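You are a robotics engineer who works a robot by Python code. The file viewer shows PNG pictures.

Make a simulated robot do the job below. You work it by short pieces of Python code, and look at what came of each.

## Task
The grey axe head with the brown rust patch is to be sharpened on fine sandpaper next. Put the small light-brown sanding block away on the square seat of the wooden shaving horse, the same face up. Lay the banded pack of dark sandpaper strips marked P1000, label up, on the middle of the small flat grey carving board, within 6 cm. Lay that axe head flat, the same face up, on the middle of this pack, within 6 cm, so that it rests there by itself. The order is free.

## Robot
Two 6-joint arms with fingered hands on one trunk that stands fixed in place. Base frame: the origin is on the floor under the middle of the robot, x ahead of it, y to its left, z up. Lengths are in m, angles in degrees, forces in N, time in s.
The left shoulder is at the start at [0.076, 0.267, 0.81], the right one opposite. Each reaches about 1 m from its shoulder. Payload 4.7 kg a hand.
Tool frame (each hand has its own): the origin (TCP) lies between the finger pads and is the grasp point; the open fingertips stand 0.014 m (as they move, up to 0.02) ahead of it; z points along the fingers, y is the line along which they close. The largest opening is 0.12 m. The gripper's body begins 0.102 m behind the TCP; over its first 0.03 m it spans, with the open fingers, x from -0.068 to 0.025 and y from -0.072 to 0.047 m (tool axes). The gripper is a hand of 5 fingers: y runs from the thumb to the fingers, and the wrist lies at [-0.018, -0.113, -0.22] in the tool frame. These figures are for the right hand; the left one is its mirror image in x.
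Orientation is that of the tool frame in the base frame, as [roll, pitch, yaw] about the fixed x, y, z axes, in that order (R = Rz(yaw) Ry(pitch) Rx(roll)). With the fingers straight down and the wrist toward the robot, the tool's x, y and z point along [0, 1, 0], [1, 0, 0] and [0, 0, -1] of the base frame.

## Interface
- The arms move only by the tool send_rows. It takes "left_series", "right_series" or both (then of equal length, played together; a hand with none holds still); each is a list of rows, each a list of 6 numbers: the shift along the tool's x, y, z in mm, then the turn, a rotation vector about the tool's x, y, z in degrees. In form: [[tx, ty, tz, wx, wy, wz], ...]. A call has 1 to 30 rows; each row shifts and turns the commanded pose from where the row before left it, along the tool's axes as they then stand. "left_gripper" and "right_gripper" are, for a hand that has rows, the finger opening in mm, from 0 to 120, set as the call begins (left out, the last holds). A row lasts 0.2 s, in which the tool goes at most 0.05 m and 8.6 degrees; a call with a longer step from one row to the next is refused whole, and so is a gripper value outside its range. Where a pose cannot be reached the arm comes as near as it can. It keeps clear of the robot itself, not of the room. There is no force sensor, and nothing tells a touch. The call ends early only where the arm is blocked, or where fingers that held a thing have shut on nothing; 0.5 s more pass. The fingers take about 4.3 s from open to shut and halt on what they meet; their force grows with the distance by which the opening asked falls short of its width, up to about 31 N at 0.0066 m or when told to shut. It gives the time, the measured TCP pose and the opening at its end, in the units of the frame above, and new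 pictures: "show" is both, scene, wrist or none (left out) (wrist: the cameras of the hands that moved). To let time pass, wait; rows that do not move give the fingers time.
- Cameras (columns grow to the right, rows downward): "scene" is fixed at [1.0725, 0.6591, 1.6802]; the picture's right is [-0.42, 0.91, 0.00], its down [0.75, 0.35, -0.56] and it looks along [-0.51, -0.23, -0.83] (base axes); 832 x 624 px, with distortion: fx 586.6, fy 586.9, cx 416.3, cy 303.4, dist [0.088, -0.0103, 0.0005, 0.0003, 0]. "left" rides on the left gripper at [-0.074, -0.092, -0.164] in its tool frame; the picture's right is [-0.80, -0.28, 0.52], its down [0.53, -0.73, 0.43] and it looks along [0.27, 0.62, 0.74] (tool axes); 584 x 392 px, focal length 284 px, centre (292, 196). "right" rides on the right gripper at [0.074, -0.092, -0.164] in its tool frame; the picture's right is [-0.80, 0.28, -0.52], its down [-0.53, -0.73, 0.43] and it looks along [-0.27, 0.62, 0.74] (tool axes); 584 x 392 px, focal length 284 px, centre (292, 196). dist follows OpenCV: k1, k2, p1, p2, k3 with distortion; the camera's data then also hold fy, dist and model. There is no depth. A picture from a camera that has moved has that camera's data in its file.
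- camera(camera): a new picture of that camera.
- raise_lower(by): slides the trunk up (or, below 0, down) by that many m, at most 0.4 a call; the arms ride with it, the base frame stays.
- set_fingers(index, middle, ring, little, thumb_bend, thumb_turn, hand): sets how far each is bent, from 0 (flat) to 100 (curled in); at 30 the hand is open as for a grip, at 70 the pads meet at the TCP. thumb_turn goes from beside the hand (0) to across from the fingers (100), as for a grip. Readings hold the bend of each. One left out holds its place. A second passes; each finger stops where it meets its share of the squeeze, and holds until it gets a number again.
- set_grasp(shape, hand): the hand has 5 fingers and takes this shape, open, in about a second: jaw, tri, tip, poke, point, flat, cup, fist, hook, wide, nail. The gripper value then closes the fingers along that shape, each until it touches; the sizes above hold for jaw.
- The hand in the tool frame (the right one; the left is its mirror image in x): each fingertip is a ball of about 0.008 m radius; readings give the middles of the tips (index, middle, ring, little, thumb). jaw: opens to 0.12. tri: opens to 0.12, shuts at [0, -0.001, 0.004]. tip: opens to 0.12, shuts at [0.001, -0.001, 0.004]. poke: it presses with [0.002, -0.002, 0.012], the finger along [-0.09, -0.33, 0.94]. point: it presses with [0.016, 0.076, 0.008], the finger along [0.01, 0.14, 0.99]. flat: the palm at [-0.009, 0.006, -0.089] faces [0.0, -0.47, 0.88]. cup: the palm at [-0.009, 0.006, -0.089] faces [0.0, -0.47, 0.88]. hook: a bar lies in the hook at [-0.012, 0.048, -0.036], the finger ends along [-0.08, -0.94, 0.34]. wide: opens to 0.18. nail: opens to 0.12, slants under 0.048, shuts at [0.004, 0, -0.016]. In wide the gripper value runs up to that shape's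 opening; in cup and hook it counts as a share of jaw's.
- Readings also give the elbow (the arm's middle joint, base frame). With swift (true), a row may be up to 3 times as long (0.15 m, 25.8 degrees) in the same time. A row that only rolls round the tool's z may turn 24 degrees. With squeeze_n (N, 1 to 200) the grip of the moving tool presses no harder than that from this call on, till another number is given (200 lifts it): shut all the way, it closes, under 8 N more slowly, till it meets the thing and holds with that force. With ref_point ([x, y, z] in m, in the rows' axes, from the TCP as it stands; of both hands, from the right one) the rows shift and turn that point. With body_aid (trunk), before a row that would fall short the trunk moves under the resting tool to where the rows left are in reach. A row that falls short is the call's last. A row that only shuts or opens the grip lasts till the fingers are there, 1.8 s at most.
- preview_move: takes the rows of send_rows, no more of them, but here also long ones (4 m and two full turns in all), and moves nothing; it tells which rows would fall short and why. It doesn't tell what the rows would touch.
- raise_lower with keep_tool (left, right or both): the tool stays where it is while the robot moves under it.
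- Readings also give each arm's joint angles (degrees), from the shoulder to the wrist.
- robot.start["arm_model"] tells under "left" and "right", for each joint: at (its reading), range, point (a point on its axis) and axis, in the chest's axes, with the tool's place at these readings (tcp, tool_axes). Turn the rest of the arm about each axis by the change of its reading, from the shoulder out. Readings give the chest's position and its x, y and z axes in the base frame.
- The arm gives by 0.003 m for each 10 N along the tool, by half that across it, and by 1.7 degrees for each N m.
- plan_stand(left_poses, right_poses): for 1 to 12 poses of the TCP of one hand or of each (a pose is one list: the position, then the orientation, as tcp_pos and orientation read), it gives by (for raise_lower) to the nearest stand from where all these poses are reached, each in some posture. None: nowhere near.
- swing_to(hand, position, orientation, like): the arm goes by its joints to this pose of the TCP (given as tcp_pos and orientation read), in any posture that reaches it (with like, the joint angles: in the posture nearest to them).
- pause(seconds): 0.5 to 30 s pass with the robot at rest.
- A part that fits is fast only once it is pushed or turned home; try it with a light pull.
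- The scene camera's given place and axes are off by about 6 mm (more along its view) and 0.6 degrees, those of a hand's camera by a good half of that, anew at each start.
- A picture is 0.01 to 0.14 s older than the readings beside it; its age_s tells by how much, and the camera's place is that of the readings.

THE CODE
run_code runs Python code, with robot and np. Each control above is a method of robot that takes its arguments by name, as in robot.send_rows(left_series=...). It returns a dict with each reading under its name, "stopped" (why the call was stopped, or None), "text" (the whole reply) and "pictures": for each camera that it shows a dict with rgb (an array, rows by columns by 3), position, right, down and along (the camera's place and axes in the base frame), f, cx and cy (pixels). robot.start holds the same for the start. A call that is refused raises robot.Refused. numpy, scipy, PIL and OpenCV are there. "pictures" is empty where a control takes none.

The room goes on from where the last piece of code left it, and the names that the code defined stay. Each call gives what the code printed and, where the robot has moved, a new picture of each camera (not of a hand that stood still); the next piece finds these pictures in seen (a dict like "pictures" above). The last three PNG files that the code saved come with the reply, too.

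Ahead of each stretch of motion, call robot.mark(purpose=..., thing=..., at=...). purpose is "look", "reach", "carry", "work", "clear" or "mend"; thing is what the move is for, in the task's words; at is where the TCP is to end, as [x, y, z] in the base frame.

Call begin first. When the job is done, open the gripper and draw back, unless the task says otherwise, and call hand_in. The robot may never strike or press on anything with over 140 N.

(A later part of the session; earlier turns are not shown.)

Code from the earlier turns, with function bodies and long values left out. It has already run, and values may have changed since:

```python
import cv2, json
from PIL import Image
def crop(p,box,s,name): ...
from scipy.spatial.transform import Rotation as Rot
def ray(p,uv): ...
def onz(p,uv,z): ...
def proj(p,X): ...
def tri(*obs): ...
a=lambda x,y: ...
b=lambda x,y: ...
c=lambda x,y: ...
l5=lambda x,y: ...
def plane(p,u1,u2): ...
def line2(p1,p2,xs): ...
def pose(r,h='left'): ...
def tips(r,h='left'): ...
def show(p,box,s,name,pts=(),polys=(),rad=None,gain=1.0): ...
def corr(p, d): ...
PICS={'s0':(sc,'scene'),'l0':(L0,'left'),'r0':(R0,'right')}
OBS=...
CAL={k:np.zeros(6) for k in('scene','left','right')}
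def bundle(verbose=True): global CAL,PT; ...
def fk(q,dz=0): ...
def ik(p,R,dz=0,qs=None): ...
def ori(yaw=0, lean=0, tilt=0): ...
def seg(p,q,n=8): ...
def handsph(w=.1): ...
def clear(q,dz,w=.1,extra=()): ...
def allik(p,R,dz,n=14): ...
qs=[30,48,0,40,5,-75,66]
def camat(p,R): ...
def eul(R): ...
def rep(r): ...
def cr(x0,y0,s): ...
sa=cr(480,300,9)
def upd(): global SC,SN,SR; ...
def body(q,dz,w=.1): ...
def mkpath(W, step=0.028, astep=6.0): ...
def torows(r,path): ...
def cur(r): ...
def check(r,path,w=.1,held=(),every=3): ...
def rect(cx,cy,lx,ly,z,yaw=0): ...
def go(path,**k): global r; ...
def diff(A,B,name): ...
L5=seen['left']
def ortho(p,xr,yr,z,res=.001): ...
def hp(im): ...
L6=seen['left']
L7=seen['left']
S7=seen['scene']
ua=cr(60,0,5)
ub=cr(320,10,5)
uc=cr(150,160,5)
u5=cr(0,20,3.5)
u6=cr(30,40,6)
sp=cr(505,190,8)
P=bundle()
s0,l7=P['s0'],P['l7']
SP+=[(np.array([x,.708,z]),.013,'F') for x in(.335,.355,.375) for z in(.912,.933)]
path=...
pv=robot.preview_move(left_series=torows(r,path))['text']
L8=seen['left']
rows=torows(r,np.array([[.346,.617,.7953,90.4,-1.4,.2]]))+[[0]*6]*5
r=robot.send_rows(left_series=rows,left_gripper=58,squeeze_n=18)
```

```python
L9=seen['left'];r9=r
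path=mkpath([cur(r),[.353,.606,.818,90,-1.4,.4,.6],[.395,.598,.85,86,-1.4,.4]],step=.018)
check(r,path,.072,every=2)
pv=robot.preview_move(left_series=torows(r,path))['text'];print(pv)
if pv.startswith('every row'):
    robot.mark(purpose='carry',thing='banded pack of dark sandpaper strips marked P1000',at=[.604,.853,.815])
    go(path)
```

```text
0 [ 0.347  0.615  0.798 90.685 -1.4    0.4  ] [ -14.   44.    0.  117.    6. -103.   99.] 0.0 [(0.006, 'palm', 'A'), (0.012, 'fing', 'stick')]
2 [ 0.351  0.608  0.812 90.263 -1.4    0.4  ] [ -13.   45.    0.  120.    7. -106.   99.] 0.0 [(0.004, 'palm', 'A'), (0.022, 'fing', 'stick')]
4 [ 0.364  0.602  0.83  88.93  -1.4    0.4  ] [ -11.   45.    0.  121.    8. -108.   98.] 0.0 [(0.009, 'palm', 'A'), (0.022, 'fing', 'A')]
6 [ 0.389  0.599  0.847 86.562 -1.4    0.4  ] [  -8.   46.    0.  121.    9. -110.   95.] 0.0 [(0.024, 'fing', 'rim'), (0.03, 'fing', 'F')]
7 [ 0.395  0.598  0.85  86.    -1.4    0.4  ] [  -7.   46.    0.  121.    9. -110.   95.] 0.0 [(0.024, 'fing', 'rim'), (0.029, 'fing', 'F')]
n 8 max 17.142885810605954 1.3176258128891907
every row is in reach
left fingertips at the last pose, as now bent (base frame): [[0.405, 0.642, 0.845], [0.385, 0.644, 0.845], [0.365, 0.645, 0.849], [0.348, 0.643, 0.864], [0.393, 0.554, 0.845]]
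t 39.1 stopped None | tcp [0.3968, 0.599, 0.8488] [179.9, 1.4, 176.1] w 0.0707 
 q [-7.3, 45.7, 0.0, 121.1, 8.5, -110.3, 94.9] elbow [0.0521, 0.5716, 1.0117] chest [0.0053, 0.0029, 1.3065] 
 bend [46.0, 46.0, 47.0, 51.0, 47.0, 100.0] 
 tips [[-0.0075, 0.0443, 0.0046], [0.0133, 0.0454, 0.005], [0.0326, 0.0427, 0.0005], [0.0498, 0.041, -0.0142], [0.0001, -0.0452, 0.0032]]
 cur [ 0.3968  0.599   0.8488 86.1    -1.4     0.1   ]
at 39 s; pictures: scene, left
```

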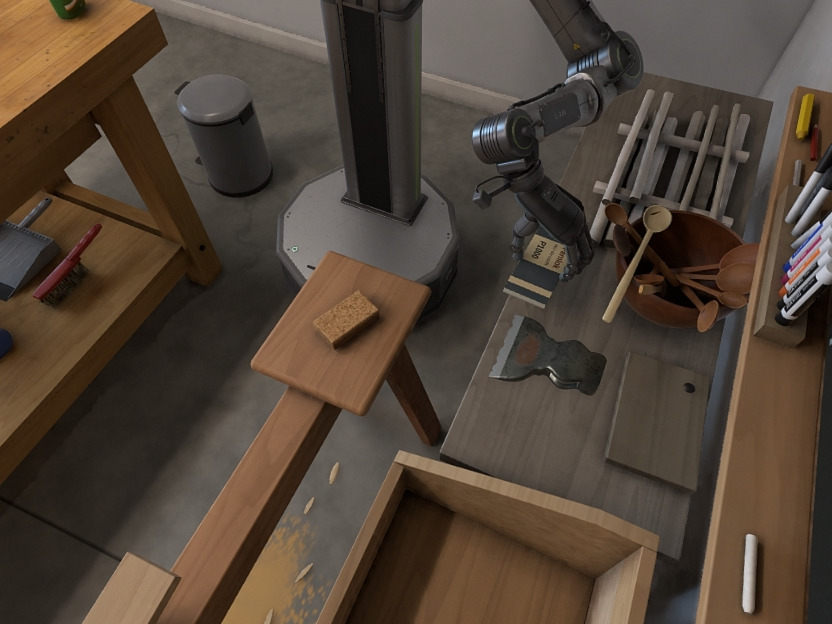

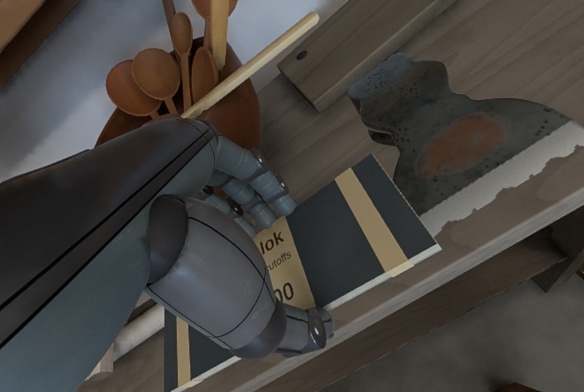

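```python
L10=seen['left'];S10=seen['scene'];r10=r
l10=corr(L10,CAL['left']);l9=corr(L9,CAL['left']);s10=corr(S10,CAL['scene'])
p9,R9=pose(r9);p10,R10=pose(r10)
top=np.array(rect(.314,.618,.229,.075,.7955,.9));T9=(top-p9)@R9
def sag(T,ang,piv=np.array([0,0,.004])): return (T-piv)@Rot.from_euler('y',-ang,degrees=True).as_matrix().T+piv
show(l9,(130,130,470,392),3.5,'a.png',polys=[top],gain=1.5)
show(l10,(130,130,470,392),3.5,'b.png',polys=[sag(T9,6)@R10.T+p10],gain=1.5)
print(sag(T9,6)@R10.T+p10)
show(l10,(330,40,584,230),5,'c.png',gain=1.9)
```

```text
[[0.2476 0.573  0.8333]
 [0.4749 0.5583 0.8573]
 [0.4798 0.6331 0.8569]
 [0.2525 0.6479 0.8329]]
at 39 s; pictures: a.png, b.png, c.png
```

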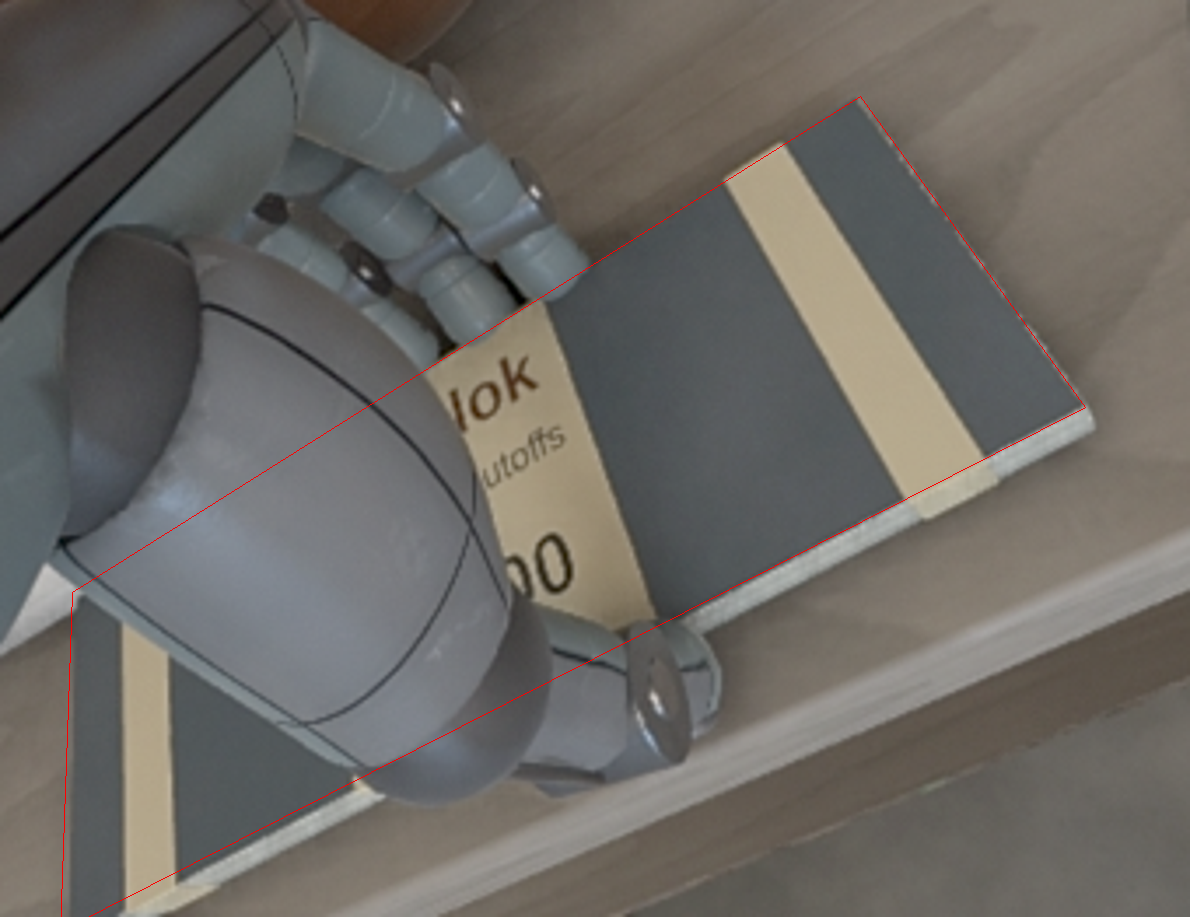

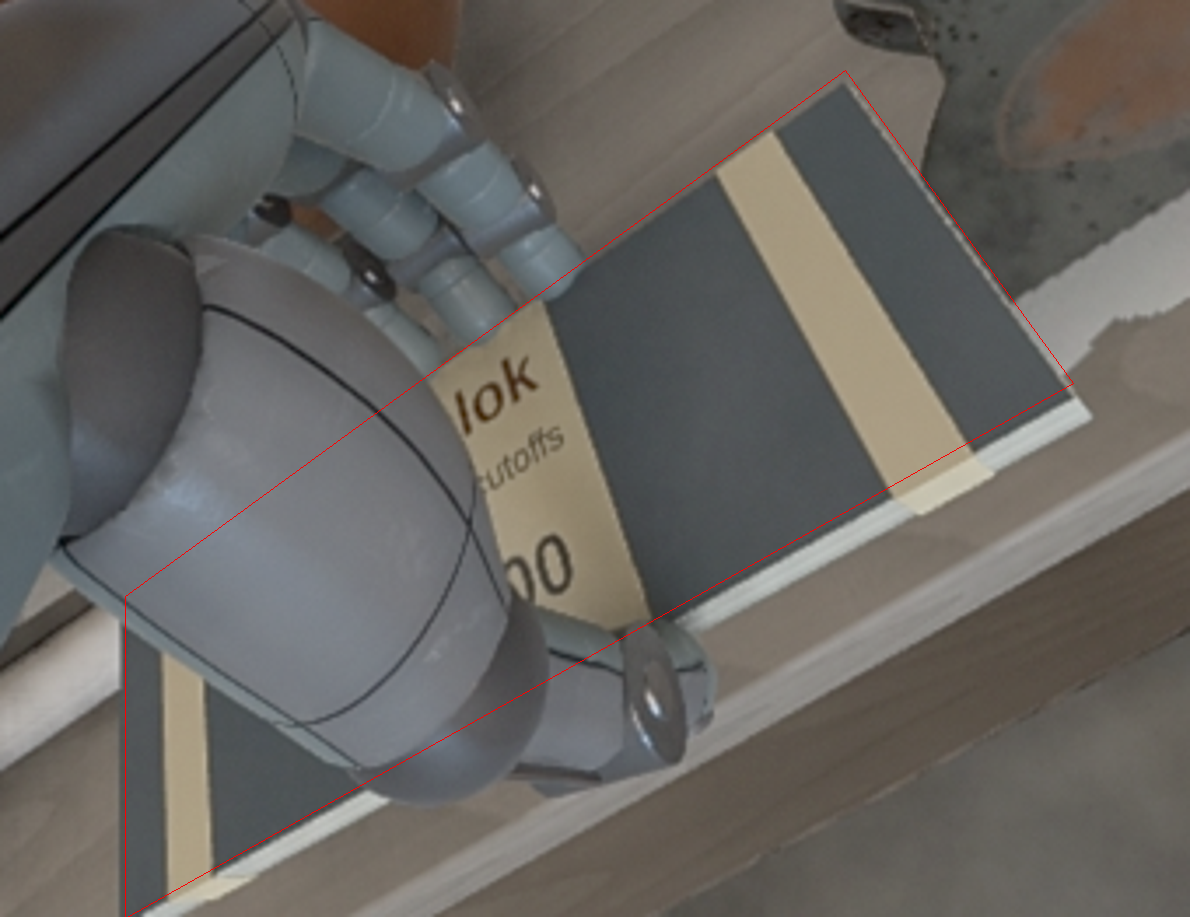

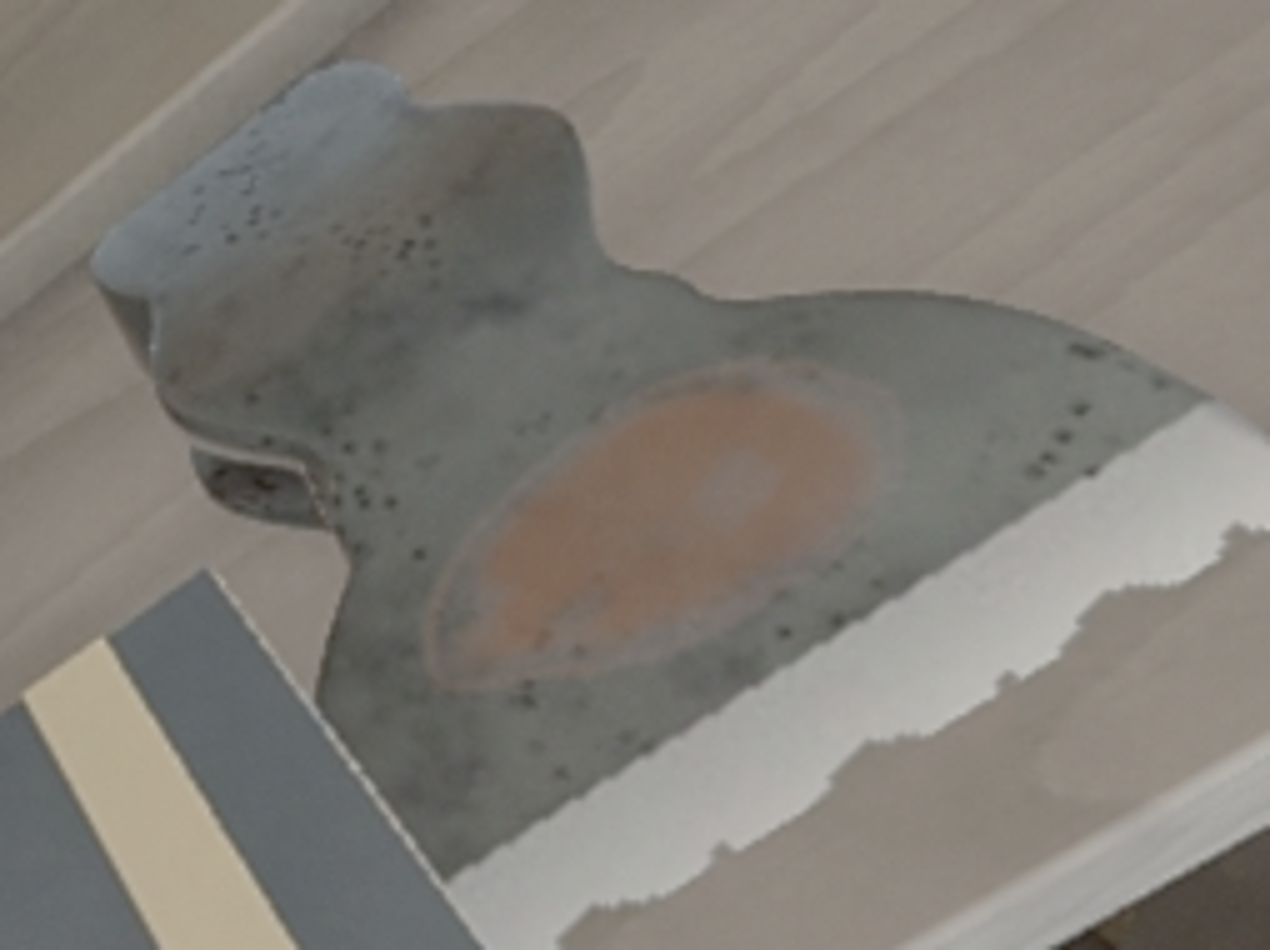

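```python
held=[((x,y,.007),.008) for x in(-.075,.14) for y in(-.03,.03)]
path=mkpath([cur(r),[.47,.595,.872,84,4,.4],[.575,.625,.878,84,4,.4],[.618,.72,.873,88,4,.4],[.613,.81,.858,90.5,4,.4],[.602,.85,.838,91,4,.4,.7]],step=.028)
check(r,path,.072,held,every=2)
pv=robot.preview_move(left_series=torows(r,path))['text'];print(pv)
if pv.startswith('every row'):
    go(path,left_gripper=58,squeeze_n=22)
```

```text
0 [ 0.406  0.598  0.853 85.737 -0.466  0.152] [  -5.   45.    0.  119.    9. -111.   93.] 0.0 [(0.026, 'fing', 'F'), (0.031, 'held', 'stick')]
2 [ 0.45   0.595  0.868 84.222  3.43   0.368] [   3.   43.    0.  114.    7. -115.   85.] 0.0029 [(0.033, 'fing', 'F'), (0.039, 'held', 'A')]
3 [ 0.477  0.595  0.873 84.     4.     0.4  ] [   7.   42.    0.  110.    5. -115.   82.] 0.0039 [(0.05, 'held', 'rim'), (0.051, 'fing', 'pale')]
4 [ 0.507  0.599  0.875 84.     4.     0.4  ] [  11.   40.    0.  105.    3. -115.   79.] 0.0003 [(0.046, 'fing', 'pale'), (0.052, 'held', 'rim')]
6 [ 0.562  0.617  0.878 84.     4.     0.4  ] [  19.   39.    0.   94.    1. -111.   76.] 0.0 [(0.028, 'fing', 'pale'), (0.055, 'held', 'F')]
8 [ 0.597  0.651  0.877 84.91   4.     0.4  ] [  23.   40.    0.   83.    1. -105.   75.] 0.0 [(0.029, 'fing', 'pale'), (0.034, 'held', 'pale')]
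10 [ 0.617  0.709  0.874 87.606  4.     0.4  ] [ 28.  43.   0.  69.   3. -97.  74.] 0.0 [(0.022, 'held', 'pale'), (0.055, 'fing', 'pale')]
12 [ 0.616  0.767  0.867 89.467  4.     0.4  ] [ 31.  46.   0.  57.   4. -89.  73.] 0.0 [(0.027, 'held', 'pale'), (0.04, 'held', 'rim')]
14 [ 0.612  0.817  0.856 90.612  4.     0.4  ] [ 35.  48.   0.  44.   4. -79.  70.] 0.0 [(0.041, 'held', 'E'), (0.041, 'held', 'bowl')]
16 [ 0.604  0.846  0.841 90.986  4.     0.4  ] [ 38.  48.   0.  33.   4. -72.  68.] 0.0 [(0.029, 'held', 'bowl'), (0.051, 'fore', 'orange')]
17 [ 0.602  0.85   0.838 91.     4.     0.4  ] [ 38.  48.   0.  31.   4. -70.  68.] 0.0 [(0.028, 'held', 'bowl'), (0.047, 'fore', 'orange')]
n 18 max 31.28572035271023 2.2373673563928147
left hand would fall short: row 4 (row 4: joint 5 at its end (1 is at the shoulder); short by 0.026 m and 1.0 degrees; another posture of the arm reaches the last pose; with body_aid the robot looks for a place from which the rows are in reach)
left fingertips at the last pose, as now bent (base frame): [[0.607, 0.893, 0.836], [0.587, 0.894, 0.837], [0.567, 0.892, 0.843], [0.551, 0.889, 0.86], [0.601, 0.804, 0.836]]
at 39 s; pictures: scene
```

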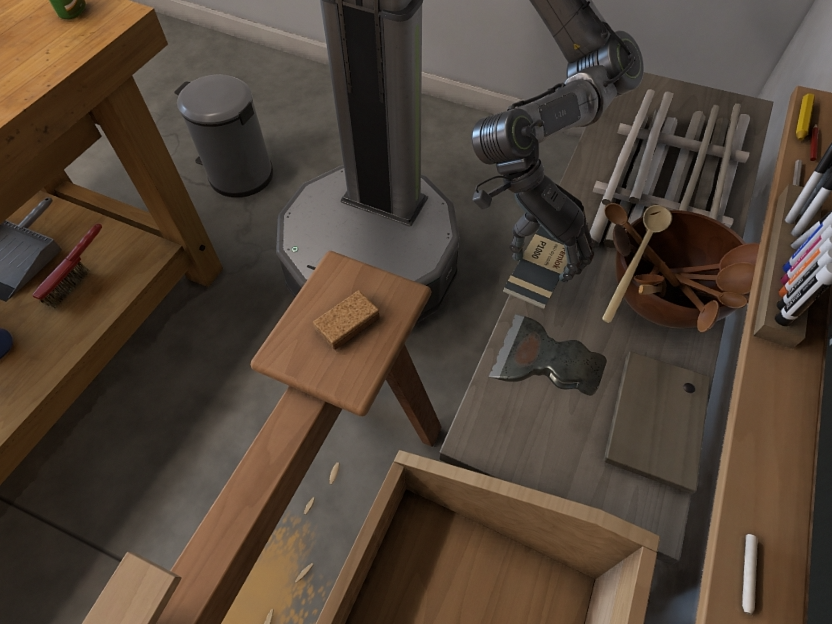

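```python
path=mkpath([cur(r),[.47,.598,.866,79,2,0],[.58,.622,.868,82,4,.4],[.622,.72,.863,88,4,.4],[.615,.81,.854,90.5,4,.4],[.602,.85,.836,91,4,.4,.7]],step=.028)
check(r,path,.072,held,every=2)
pv=robot.preview_move(left_series=torows(r,path))['text'];print(pv)
if pv.startswith('every row'):
    go(path,left_gripper=58,squeeze_n=22)
```

```text
0 [ 0.405  0.599  0.852 84.846 -0.908  0.074] [  -6.   46.    0.  119.    9. -110.   93.] 0.0 [(0.025, 'fing', 'rim'), (0.028, 'held', 'stick')]
2 [ 0.448  0.598  0.863 79.83   1.257  0.006] [   1.   45.    0.  115.    8. -110.   84.] 0.0 [(0.031, 'fing', 'F'), (0.038, 'palm', 'F')]
4 [ 0.503  0.6    0.867 79.329  2.795  0.074] [   9.   41.    0.  107.    5. -110.   78.] 0.0 [(0.041, 'fing', 'pale'), (0.045, 'held', 'rim')]
6 [ 0.559  0.613  0.868 80.934  3.819  0.335] [  17.   39.    0.   95.    1. -108.   75.] 0.0 [(0.029, 'fing', 'pale'), (0.052, 'palm', 'pale')]
8 [ 0.594  0.636  0.868 83.158  4.     0.4  ] [  22.   39.    0.   85.   -0. -105.   74.] 0.0 [(0.032, 'fing', 'pale'), (0.049, 'held', 'pale')]
10 [ 0.617  0.689  0.865 86.528  4.     0.4  ] [ 27.  41.   0.  72.   1. -98.  74.] 0.0 [(0.027, 'held', 'pale'), (0.049, 'fing', 'pale')]
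12 [ 0.621  0.744  0.861 88.838  4.     0.4  ] [ 30.  44.   0.  60.   3. -91.  73.] 0.0 [(0.032, 'held', 'pale'), (0.05, 'held', 'rim')]
14 [ 0.617  0.798  0.856 90.287  4.     0.4  ] [ 34.  47.   0.  48.   4. -82.  71.] 0.0 [(0.044, 'held', 'bowl'), (0.049, 'held', 'pale')]
16 [ 0.608  0.836  0.845 90.894  4.     0.4  ] [ 37.  48.   0.  36.   4. -74.  69.] 0.0 [(0.034, 'held', 'bowl'), (0.052, 'palm', 'shelf')]
18 [ 0.602  0.85   0.836 91.     4.     0.4  ] [ 38.  48.   0.  30.   4. -70.  68.] 0.0 [(0.028, 'held', 'bowl'), (0.046, 'fore', 'orange')]
n 19 max 30.625559796402563 2.924452919181464
every row is in reach
left fingertips at the last pose, as now bent (base frame): [[0.607, 0.894, 0.834], [0.587, 0.894, 0.836], [0.567, 0.892, 0.841], [0.551, 0.889, 0.858], [0.601, 0.804, 0.834]]
t 44.1 stopped None | tcp [0.6026, 0.849, 0.838] [179.0, -3.9, -179.4] w 0.0687 
 q [35.0, 48.8, 0.0, 37.5, 4.8, -73.3, 69.1] elbow [0.3175, 0.561, 1.1115] chest [0.0067, 0.0045, 1.307] 
 bend [46.0, 46.0, 50.0, 51.0, 48.0, 100.0] 
 tips [[-0.0066, 0.0425, 0.0052], [0.0131, 0.0437, 0.0054], [0.0332, 0.0392, -0.0001], [0.0498, 0.041, -0.0142], [0.0001, -0.0452, 0.0032]]
 cur [ 0.6026  0.849   0.838  90.6     3.9     1.    ]
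at 44 s; pictures: scene, left
```

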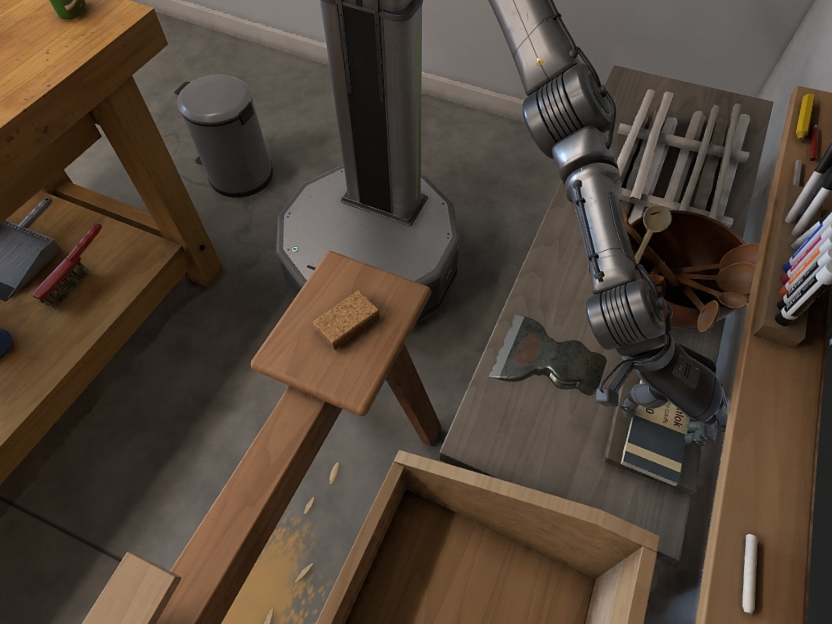

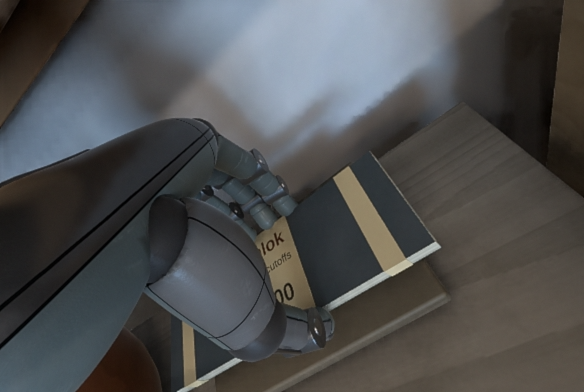

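```python
L11=seen['left'];r11=r
c0=cur(r)
path=mkpath([c0,[.602,.850,.8165,91,4.8,.5]],step=.012)
go(path)
robot.mark(purpose='clear',thing='banded pack of dark sandpaper strips marked P1000',at=[.605,.84,.855])
r=robot.send_rows(left_series=[[0]*6],left_gripper=98);rep(r)
```

```text
t 45.3 stopped None | tcp [0.6014, 0.8514, 0.8173] [179.8, -4.9, -179.0] w 0.0685 
 q [38.1, 47.5, 0.0, 28.8, 3.1, -68.4, 68.4] elbow [0.3346, 0.5505, 1.1211] chest [0.0067, 0.0044, 1.307] 
 bend [47.0, 46.0, 50.0, 51.0, 48.0, 100.0] 
 tips [[-0.0066, 0.0425, 0.0052], [0.0131, 0.0437, 0.0054], [0.0332, 0.0392, -0.0001], [0.0498, 0.041, -0.0142], [0.0001, -0.0452, 0.0032]]
 cur [ 0.6014  0.8514  0.8173 91.      4.9     0.2   ]
t 46.7 stopped None | tcp [0.6016, 0.8517, 0.8173] [179.8, -4.9, -179.0] w 0.1001 
 q [38.3, 47.5, 0.0, 28.3, 3.0, -68.1, 68.4] elbow [0.3364, 0.5515, 1.1203] chest [0.0066, 0.0043, 1.307] 
 bend [37.0, 37.0, 38.0, 38.0, 37.0, 99.0] 
 tips [[-0.0071, 0.0575, 0.0048], [0.0133, 0.0571, 0.0047], [0.0329, 0.0575, -0.0004], [0.0502, 0.059, -0.0177], [0.0001, -0.059, 0.0042]]
at 47 s; pictures: scene, left
```

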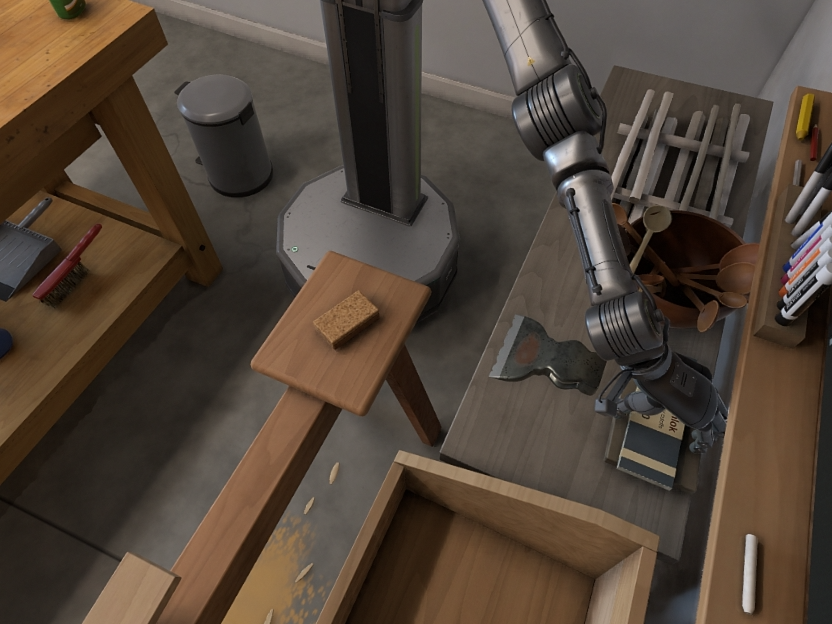

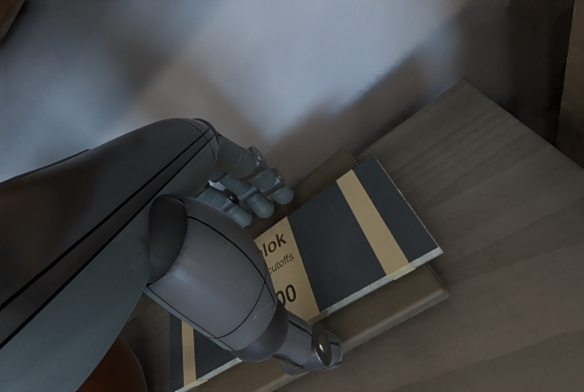

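```python
L12=seen['left'];S12=seen['scene'];r12=r
uq=cr(330,40,5)
for nm,us,ul in[('speck neck',(571,355),(407,539)),('dark smudge',(660,535),(490,297)),('speck eye',(780,582),(420,220)),('speck poll',(965,567),(235,249)),('speck poll2',(1005,525),(195,265)),('spot',(800,385),(250,399)),('spots',(845,550),(350,240)),('eye far corner',(735,722),(555,112)),('eye near',(860,360),(160,390)),('notch near',(1000,468),(160,313)),('notch far',(915,715),(412,108)),('poll near',(1135,530),(110,275)),('neck far',(610,595),(605,258)),('neck near',(690,378),(305,440))]:
    print(nm,tri((s0,sa(*us)),(l7,ub(*ul))))
zf=lambda X,Y:np.interp(Y,[.586,.603,.63,.66,.685,.70,.72,.755],[.783,.791,.7995,.809,.819,.821,.819,.82])
ims=[]
for p_ in(s0,l7,P['l1']):
    im=ortho(p_,(.45,.63),(.57,.78),zf,.0004);im=np.clip((im/255.)**(1/1.8)*255,0,255).astype(np.uint8).copy()
    for y in np.arange(.58,.78,.02): 
        u=int(round((y-.57)/.0004));cv2.line(im,(u,0),(u,im.shape[0]),(0,160,0),1);cv2.putText(im,'%d'%round(y*100),(u+1,12),0,.4,(255,255,0))
    for x in np.arange(.46,.63,.02): 
        v=int(round((x-.45)/.0004));cv2.line(im,(0,v),(im.shape[1],v),(0,160,0),1);cv2.putText(im,'%d'%round(x*100),(1,v-2),0,.4,(255,255,0))
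    ims.append(im)
Image.fromarray(ims[0]).resize((1050,900),Image.BICUBIC).save('a.png');Image.fromarray(ims[1]).resize((1050,900),Image.BICUBIC).save('b.png')
show(corr(L8,CAL['left']),(380,0,584,220),5,'c.png',gain=2)
```

```text
speck neck (array([0.5122, 0.6486, 0.8037]), [0.0002, 0.0002])
dark smudge (array([0.5482, 0.6752, 0.8125]), [0.0001, 0.0001])
speck eye (array([0.5505, 0.6981, 0.8163]), [0.0003, 0.0003])
speck poll (array([0.5291, 0.729 , 0.8122]), [0.002, 0.002])
speck poll2 (array([0.5203, 0.7322, 0.8143]), [0.0004, 0.0004])
spot (array([0.5081, 0.6894, 0.8151]), [0.0001, 0.0001])
spots (array([0.5401, 0.7064, 0.8167]), [0.0005, 0.0005])
eye far corner (array([0.5798, 0.6995, 0.8148]), [0.0013, 0.0013])
eye near (array([0.4984, 0.6993, 0.8195]), [0.0024, 0.0024])
notch near (array([0.5089, 0.7281, 0.8138]), [0.0001, 0.0001])
notch far (array([0.5668, 0.7272, 0.8157]), [0.0004, 0.0004])
poll near (array([0.5088, 0.7543, 0.81  ]), [0.0002, 0.0002])
neck far (array([0.5642, 0.6696, 0.8106]), [0.0014, 0.0014])
neck near (array([0.5114, 0.6718, 0.8127]), [0.0024, 0.0024])
at 47 s; pictures: a.png, b.png, c.png
```

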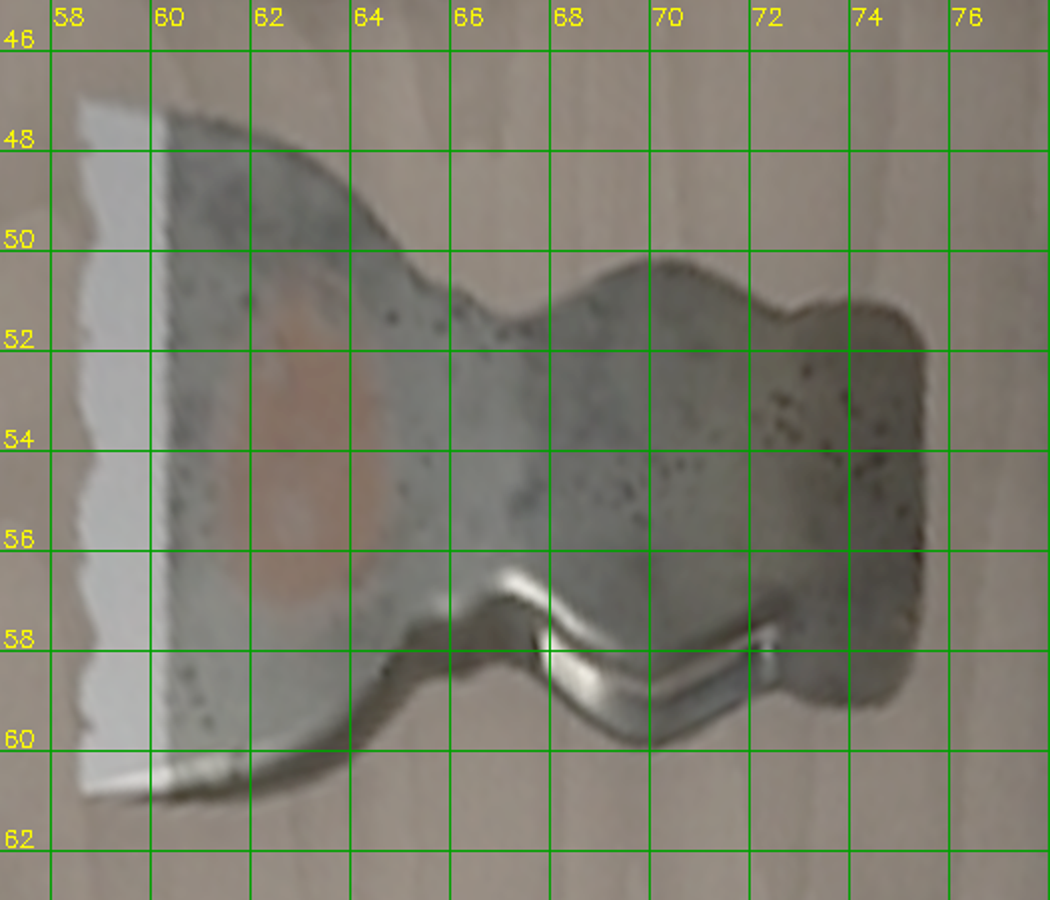

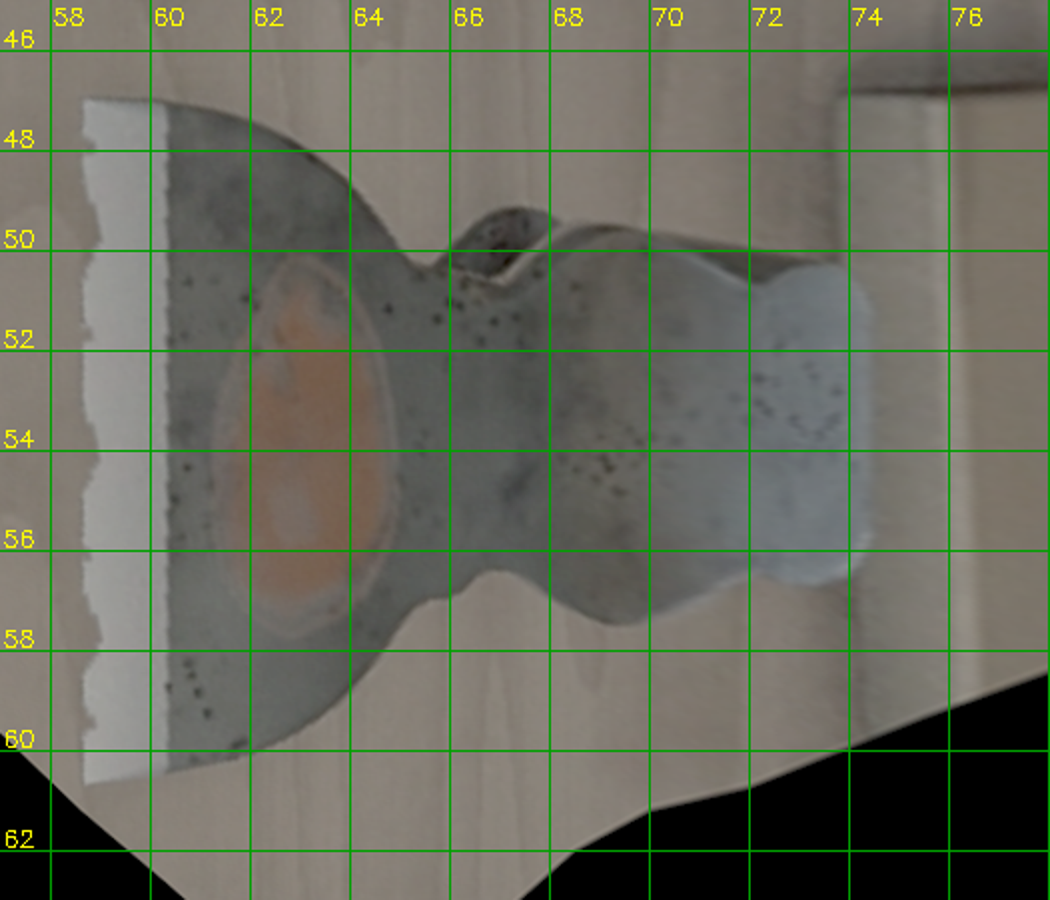

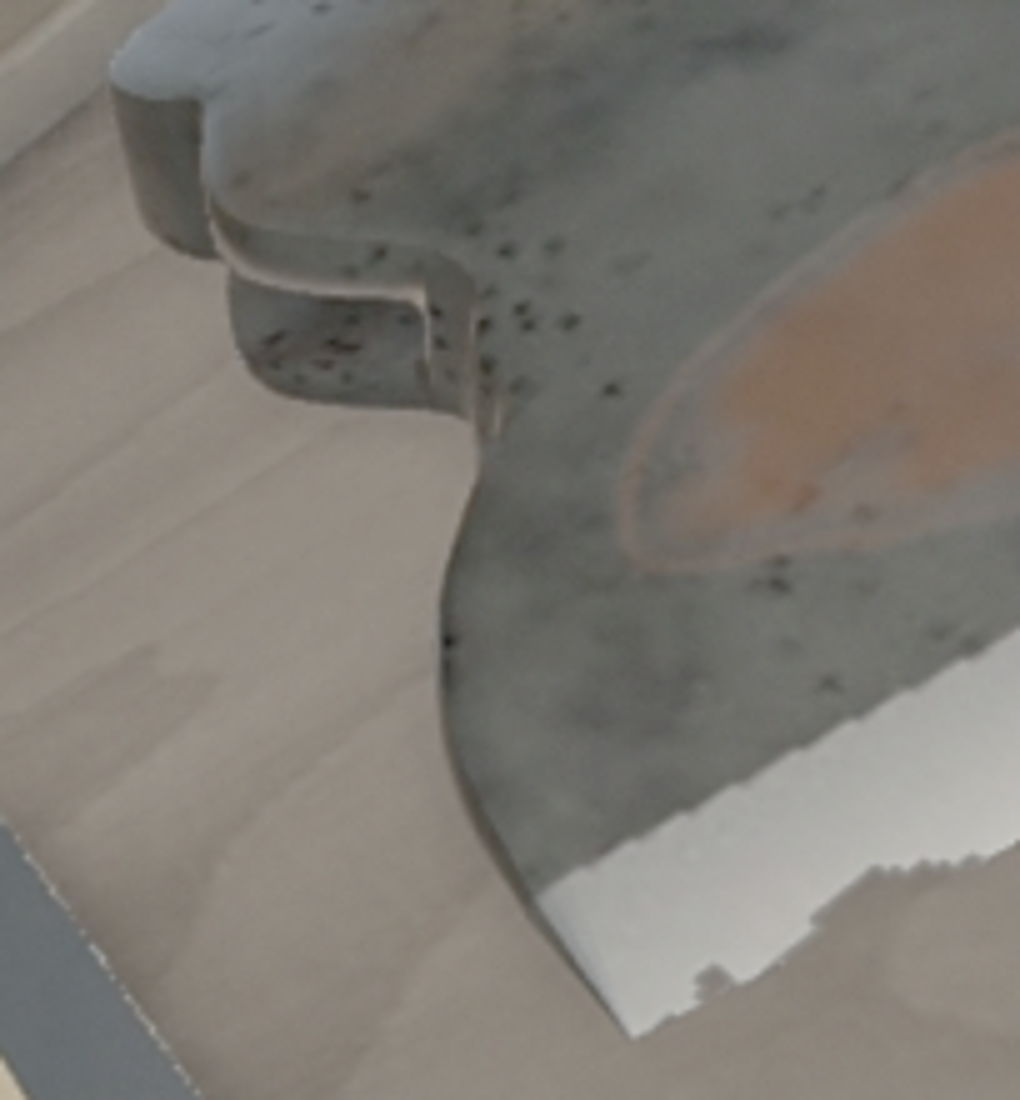

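```python
SP=[s for s in SP if s[2] not in('pale','palebowl')]+[(x,.009,'pale') for x in seg([.503,.7278,.908],[.29,.752,.9],24)];upd()
path=mkpath([cur(r),[.604,.846,.852,90,6,.2,.5],[.618,.76,.872,76,10,0],[.60,.675,.872,42,14,0],[.56,.66,.862,12,15,0],[.538,.67,.845,0,15,0,.8]],step=.03,astep=6.5)
check(r,path,.1,every=2)
pv=robot.preview_move(left_series=torows(r,path))['text'];print(pv)
q,e=ik(np.array([.538,.673,.801]),ori(0,15),.5,[-2,53,0,95,31,-55,4]);print(q,e,clear(q,.5,.1)[:4])
for yw,y,x in[(90,.85,.57),(85,.85,.57),(80,.85,.57),(90,.85,.56)]:
    q,e=ik(np.array([x,y,.835]),ori(yw,15),.5,qs);print(yw,y,x,q.round(),round(e,4),clear(q,.5,.1)[:3])
```

```text
0 [ 0.602  0.852  0.823 90.977  4.951  0.2  ] [ 42.  47.   0.  21.   2. -64.  67.] 0.0 [(0.045, 'fore', 'orange'), (0.047, 'fing', 'wall')]
2 [ 0.603  0.848  0.848 90.287  5.73   0.2  ] [ 39.  48.   0.  31.   3. -72.  66.] 0.0 [(0.043, 'palm', 'shelf'), (0.051, 'fing', 'wall')]
4 [ 0.612  0.807  0.866 84.415  7.969  0.095] [ 34.  48.   0.  47.   4. -82.  63.] 0.0 [(0.043, 'palm', 'shelf'), (0.054, 'palm', 'orange')]
6 [ 0.618  0.749  0.872 73.158 10.506  0.   ] [ 29.  46.   0.  63.   5. -88.  57.] 0.0 [(0.064, 'palm', 'orange'), (0.08, 'palm', 'shelf')]
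8 [ 0.613  0.71   0.872 60.911 12.293  0.   ] [ 24.  45.   0.  75.   6. -89.  49.] 0.0 [(0.071, 'palm', 'orange'), (0.093, 'thumb', 'pale')]
10 [ 0.604  0.682  0.872 47.706 13.63   0.   ] [ 19.  45.   0.  84.   9. -86.  41.] 0.0 [(0.078, 'palm', 'orange'), (0.09, 'palm', 'pale')]
12 [ 0.593  0.67   0.871 34.811 14.351  0.   ] [ 14.  47.   0.  90.  15. -81.  33.] 0.0 [(0.076, 'palm', 'orange'), (0.087, 'thumb', 'pale')]
14 [ 0.575  0.662  0.867 21.771 14.846  0.   ] [  9.  50.   0.  94.  22. -73.  24.] 0.0 [(0.068, 'palm', 'orange'), (0.077, 'thumb', 'pale')]
16 [ 0.557  0.66   0.86   9.973 15.     0.   ] [  3.  54.   0.  96.  30. -65.  15.] 0.0 [(0.055, 'palm', 'orange'), (0.065, 'thumb', 'pale')]
18 [ 0.541  0.668  0.848  1.564 15.     0.   ] [ -0.  56.   0.  95.  38. -57.   6.] 0.0 [(0.039, 'palm', 'orange'), (0.053, 'palm', 'pale')]
19 [ 0.538  0.67   0.845  0.    15.     0.   ] [ -1.  57.   0.  94.  39. -55.   3.] 0.0 [(0.036, 'palm', 'orange'), (0.049, 'palm', 'pale')]
n 20 max 35.771972058518784 6.641535980504973
every row is in reach
left fingertips at the last pose, as now bent (base frame): [[0.595, 0.663, 0.839], [0.594, 0.682, 0.844], [0.595, 0.7, 0.854], [0.596, 0.712, 0.876], [0.478, 0.669, 0.841]]
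[ -0.5158  51.9591   0.      88.9922  37.4364 -51.6766  -0.7983] 4.535434309644026e-13 [(0.014, 'palm', 'pale'), (0.039, 'cuff', 'pale'), (0.051, 'wrist', 'F'), (0.052, 'thumb', 'pale')]
90 0.85 0.57 [ 43.  47.   0.  21.  -2. -72.  61.] 0.0 [(0.042, 'palm', 'E'), (0.049, 'fing', 'wall'), (0.05, 'palm', 'shelf')]
85 0.85 0.57 [ 38.  48.   0.  31.   1. -74.  58.] 0.0 [(0.043, 'fore', 'orange'), (0.044, 'palm', 'E'), (0.046, 'fing', 'wall')]
80 0.85 0.57 [ 34.  49.   0.  37.   3. -74.  55.] 0.0 [(0.036, 'fore', 'orange'), (0.043, 'fing', 'wall'), (0.045, 'palm', 'E')]
90 0.85 0.56 [ 39.  48.   0.  29.   0. -76.  62.] 0.0 [(0.033, 'palm', 'E'), (0.043, 'fore', 'orange'), (0.045, 'palm', 'orange')]
at 47 s; pictures: scene
```

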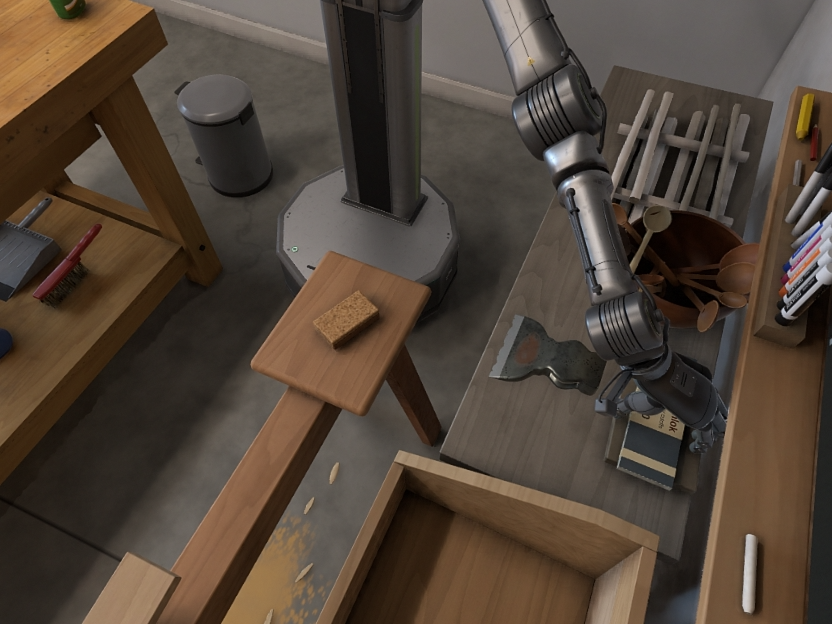

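```python
robot.mark(purpose='reach',thing='grey axe head with the brown rust patch',at=[.538,.673,.801])
go(path)
L13=None
```

```text
t 51.3 stopped None | tcp [0.5365, 0.6677, 0.8465] [179.8, -15.2, 90.4] w 0.1001 
 q [-1.8, 56.9, 0.0, 96.4, 38.3, -55.8, 5.6] elbow [0.0904, 0.6244, 1.0755] chest [0.005, 0.0036, 1.3087] 
 bend [37.0, 37.0, 37.0, 38.0, 37.0, 98.0] 
 tips [[-0.0071, 0.0575, 0.0048], [0.0133, 0.0571, 0.0047], [0.0329, 0.0575, -0.0004], [0.0502, 0.059, -0.0177], [0.0001, -0.059, 0.0042]]
 cur [ 0.5365  0.6677  0.8465  0.4    15.2     0.2   ]
at 51 s; pictures: scene, left
```

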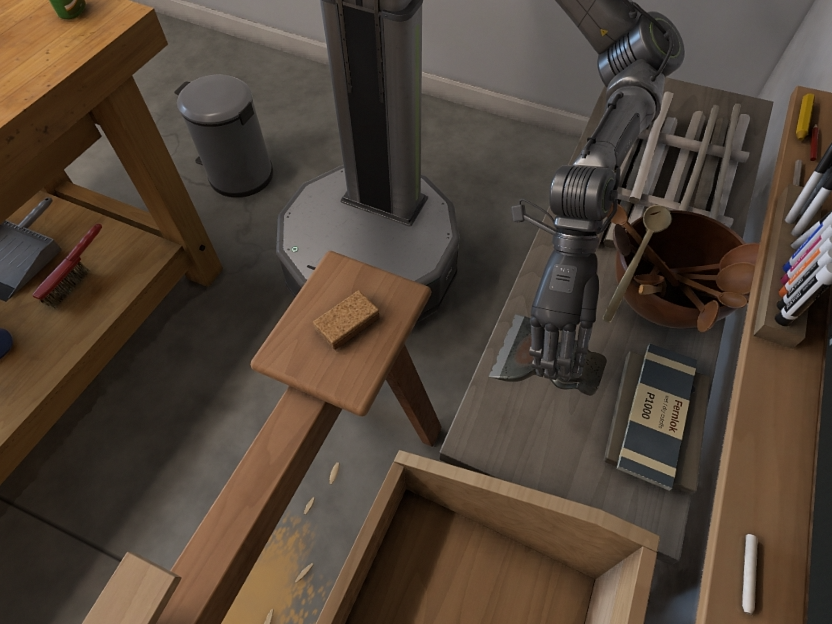

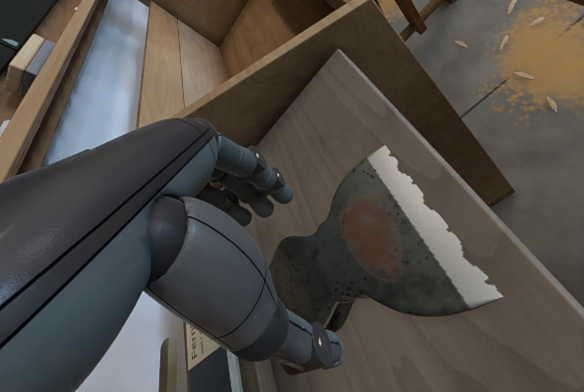

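```python
L13=seen['left'];S13=seen['scene'];r13=r
l13=corr(L13,CAL['left']);s13=corr(S13,CAL['scene'])
AY=[.5865,.603,.62,.63,.64,.652,.66,.671,.68,.69,.701,.712,.727,.74,.75,.755]
AW=[.138,.133,.125,.115,.1,.072,.066,.056,.06,.073,.08,.073,.058,.063,.06,.048]
AZ=np.interp(AY,[.586,.603,.63,.649,.675,.70,.73,.755],[.783,.791,.7995,.804,.8125,.8167,.8145,.81])
AXE=np.array([[.538-w/2,y,z] for y,w,z in zip(AY,AW,AZ)]+[[.538+w/2,y,z] for y,w,z in zip(AY,AW,AZ)][::-1])
Tp=np.array([.538,.673,.801])+np.array(r['left_fingertips'])@ori(0,15).T;print(Tp)
show(l13,(230,120,520,392),4,'a.png',Tp,rad=.008,polys=[AXE],gain=1.7)
show(s13,(590,330,730,505),6,'b.png',polys=[rect(.569,.852,.229,.075,.8155,1.5),rect(.567,.857,.198,.127,.801,3.3)],gain=1.4)
show(s13,(480,200,660,410),5,'c.png',polys=[AXE],gain=1.6)
```

```text
[[0.5955 0.6674 0.7945]
 [0.5951 0.6871 0.7999]
 [0.5955 0.7047 0.8099]
 [0.597  0.7169 0.8311]
 [0.479  0.6742 0.797 ]]
at 51 s; pictures: a.png, b.png, c.png
```

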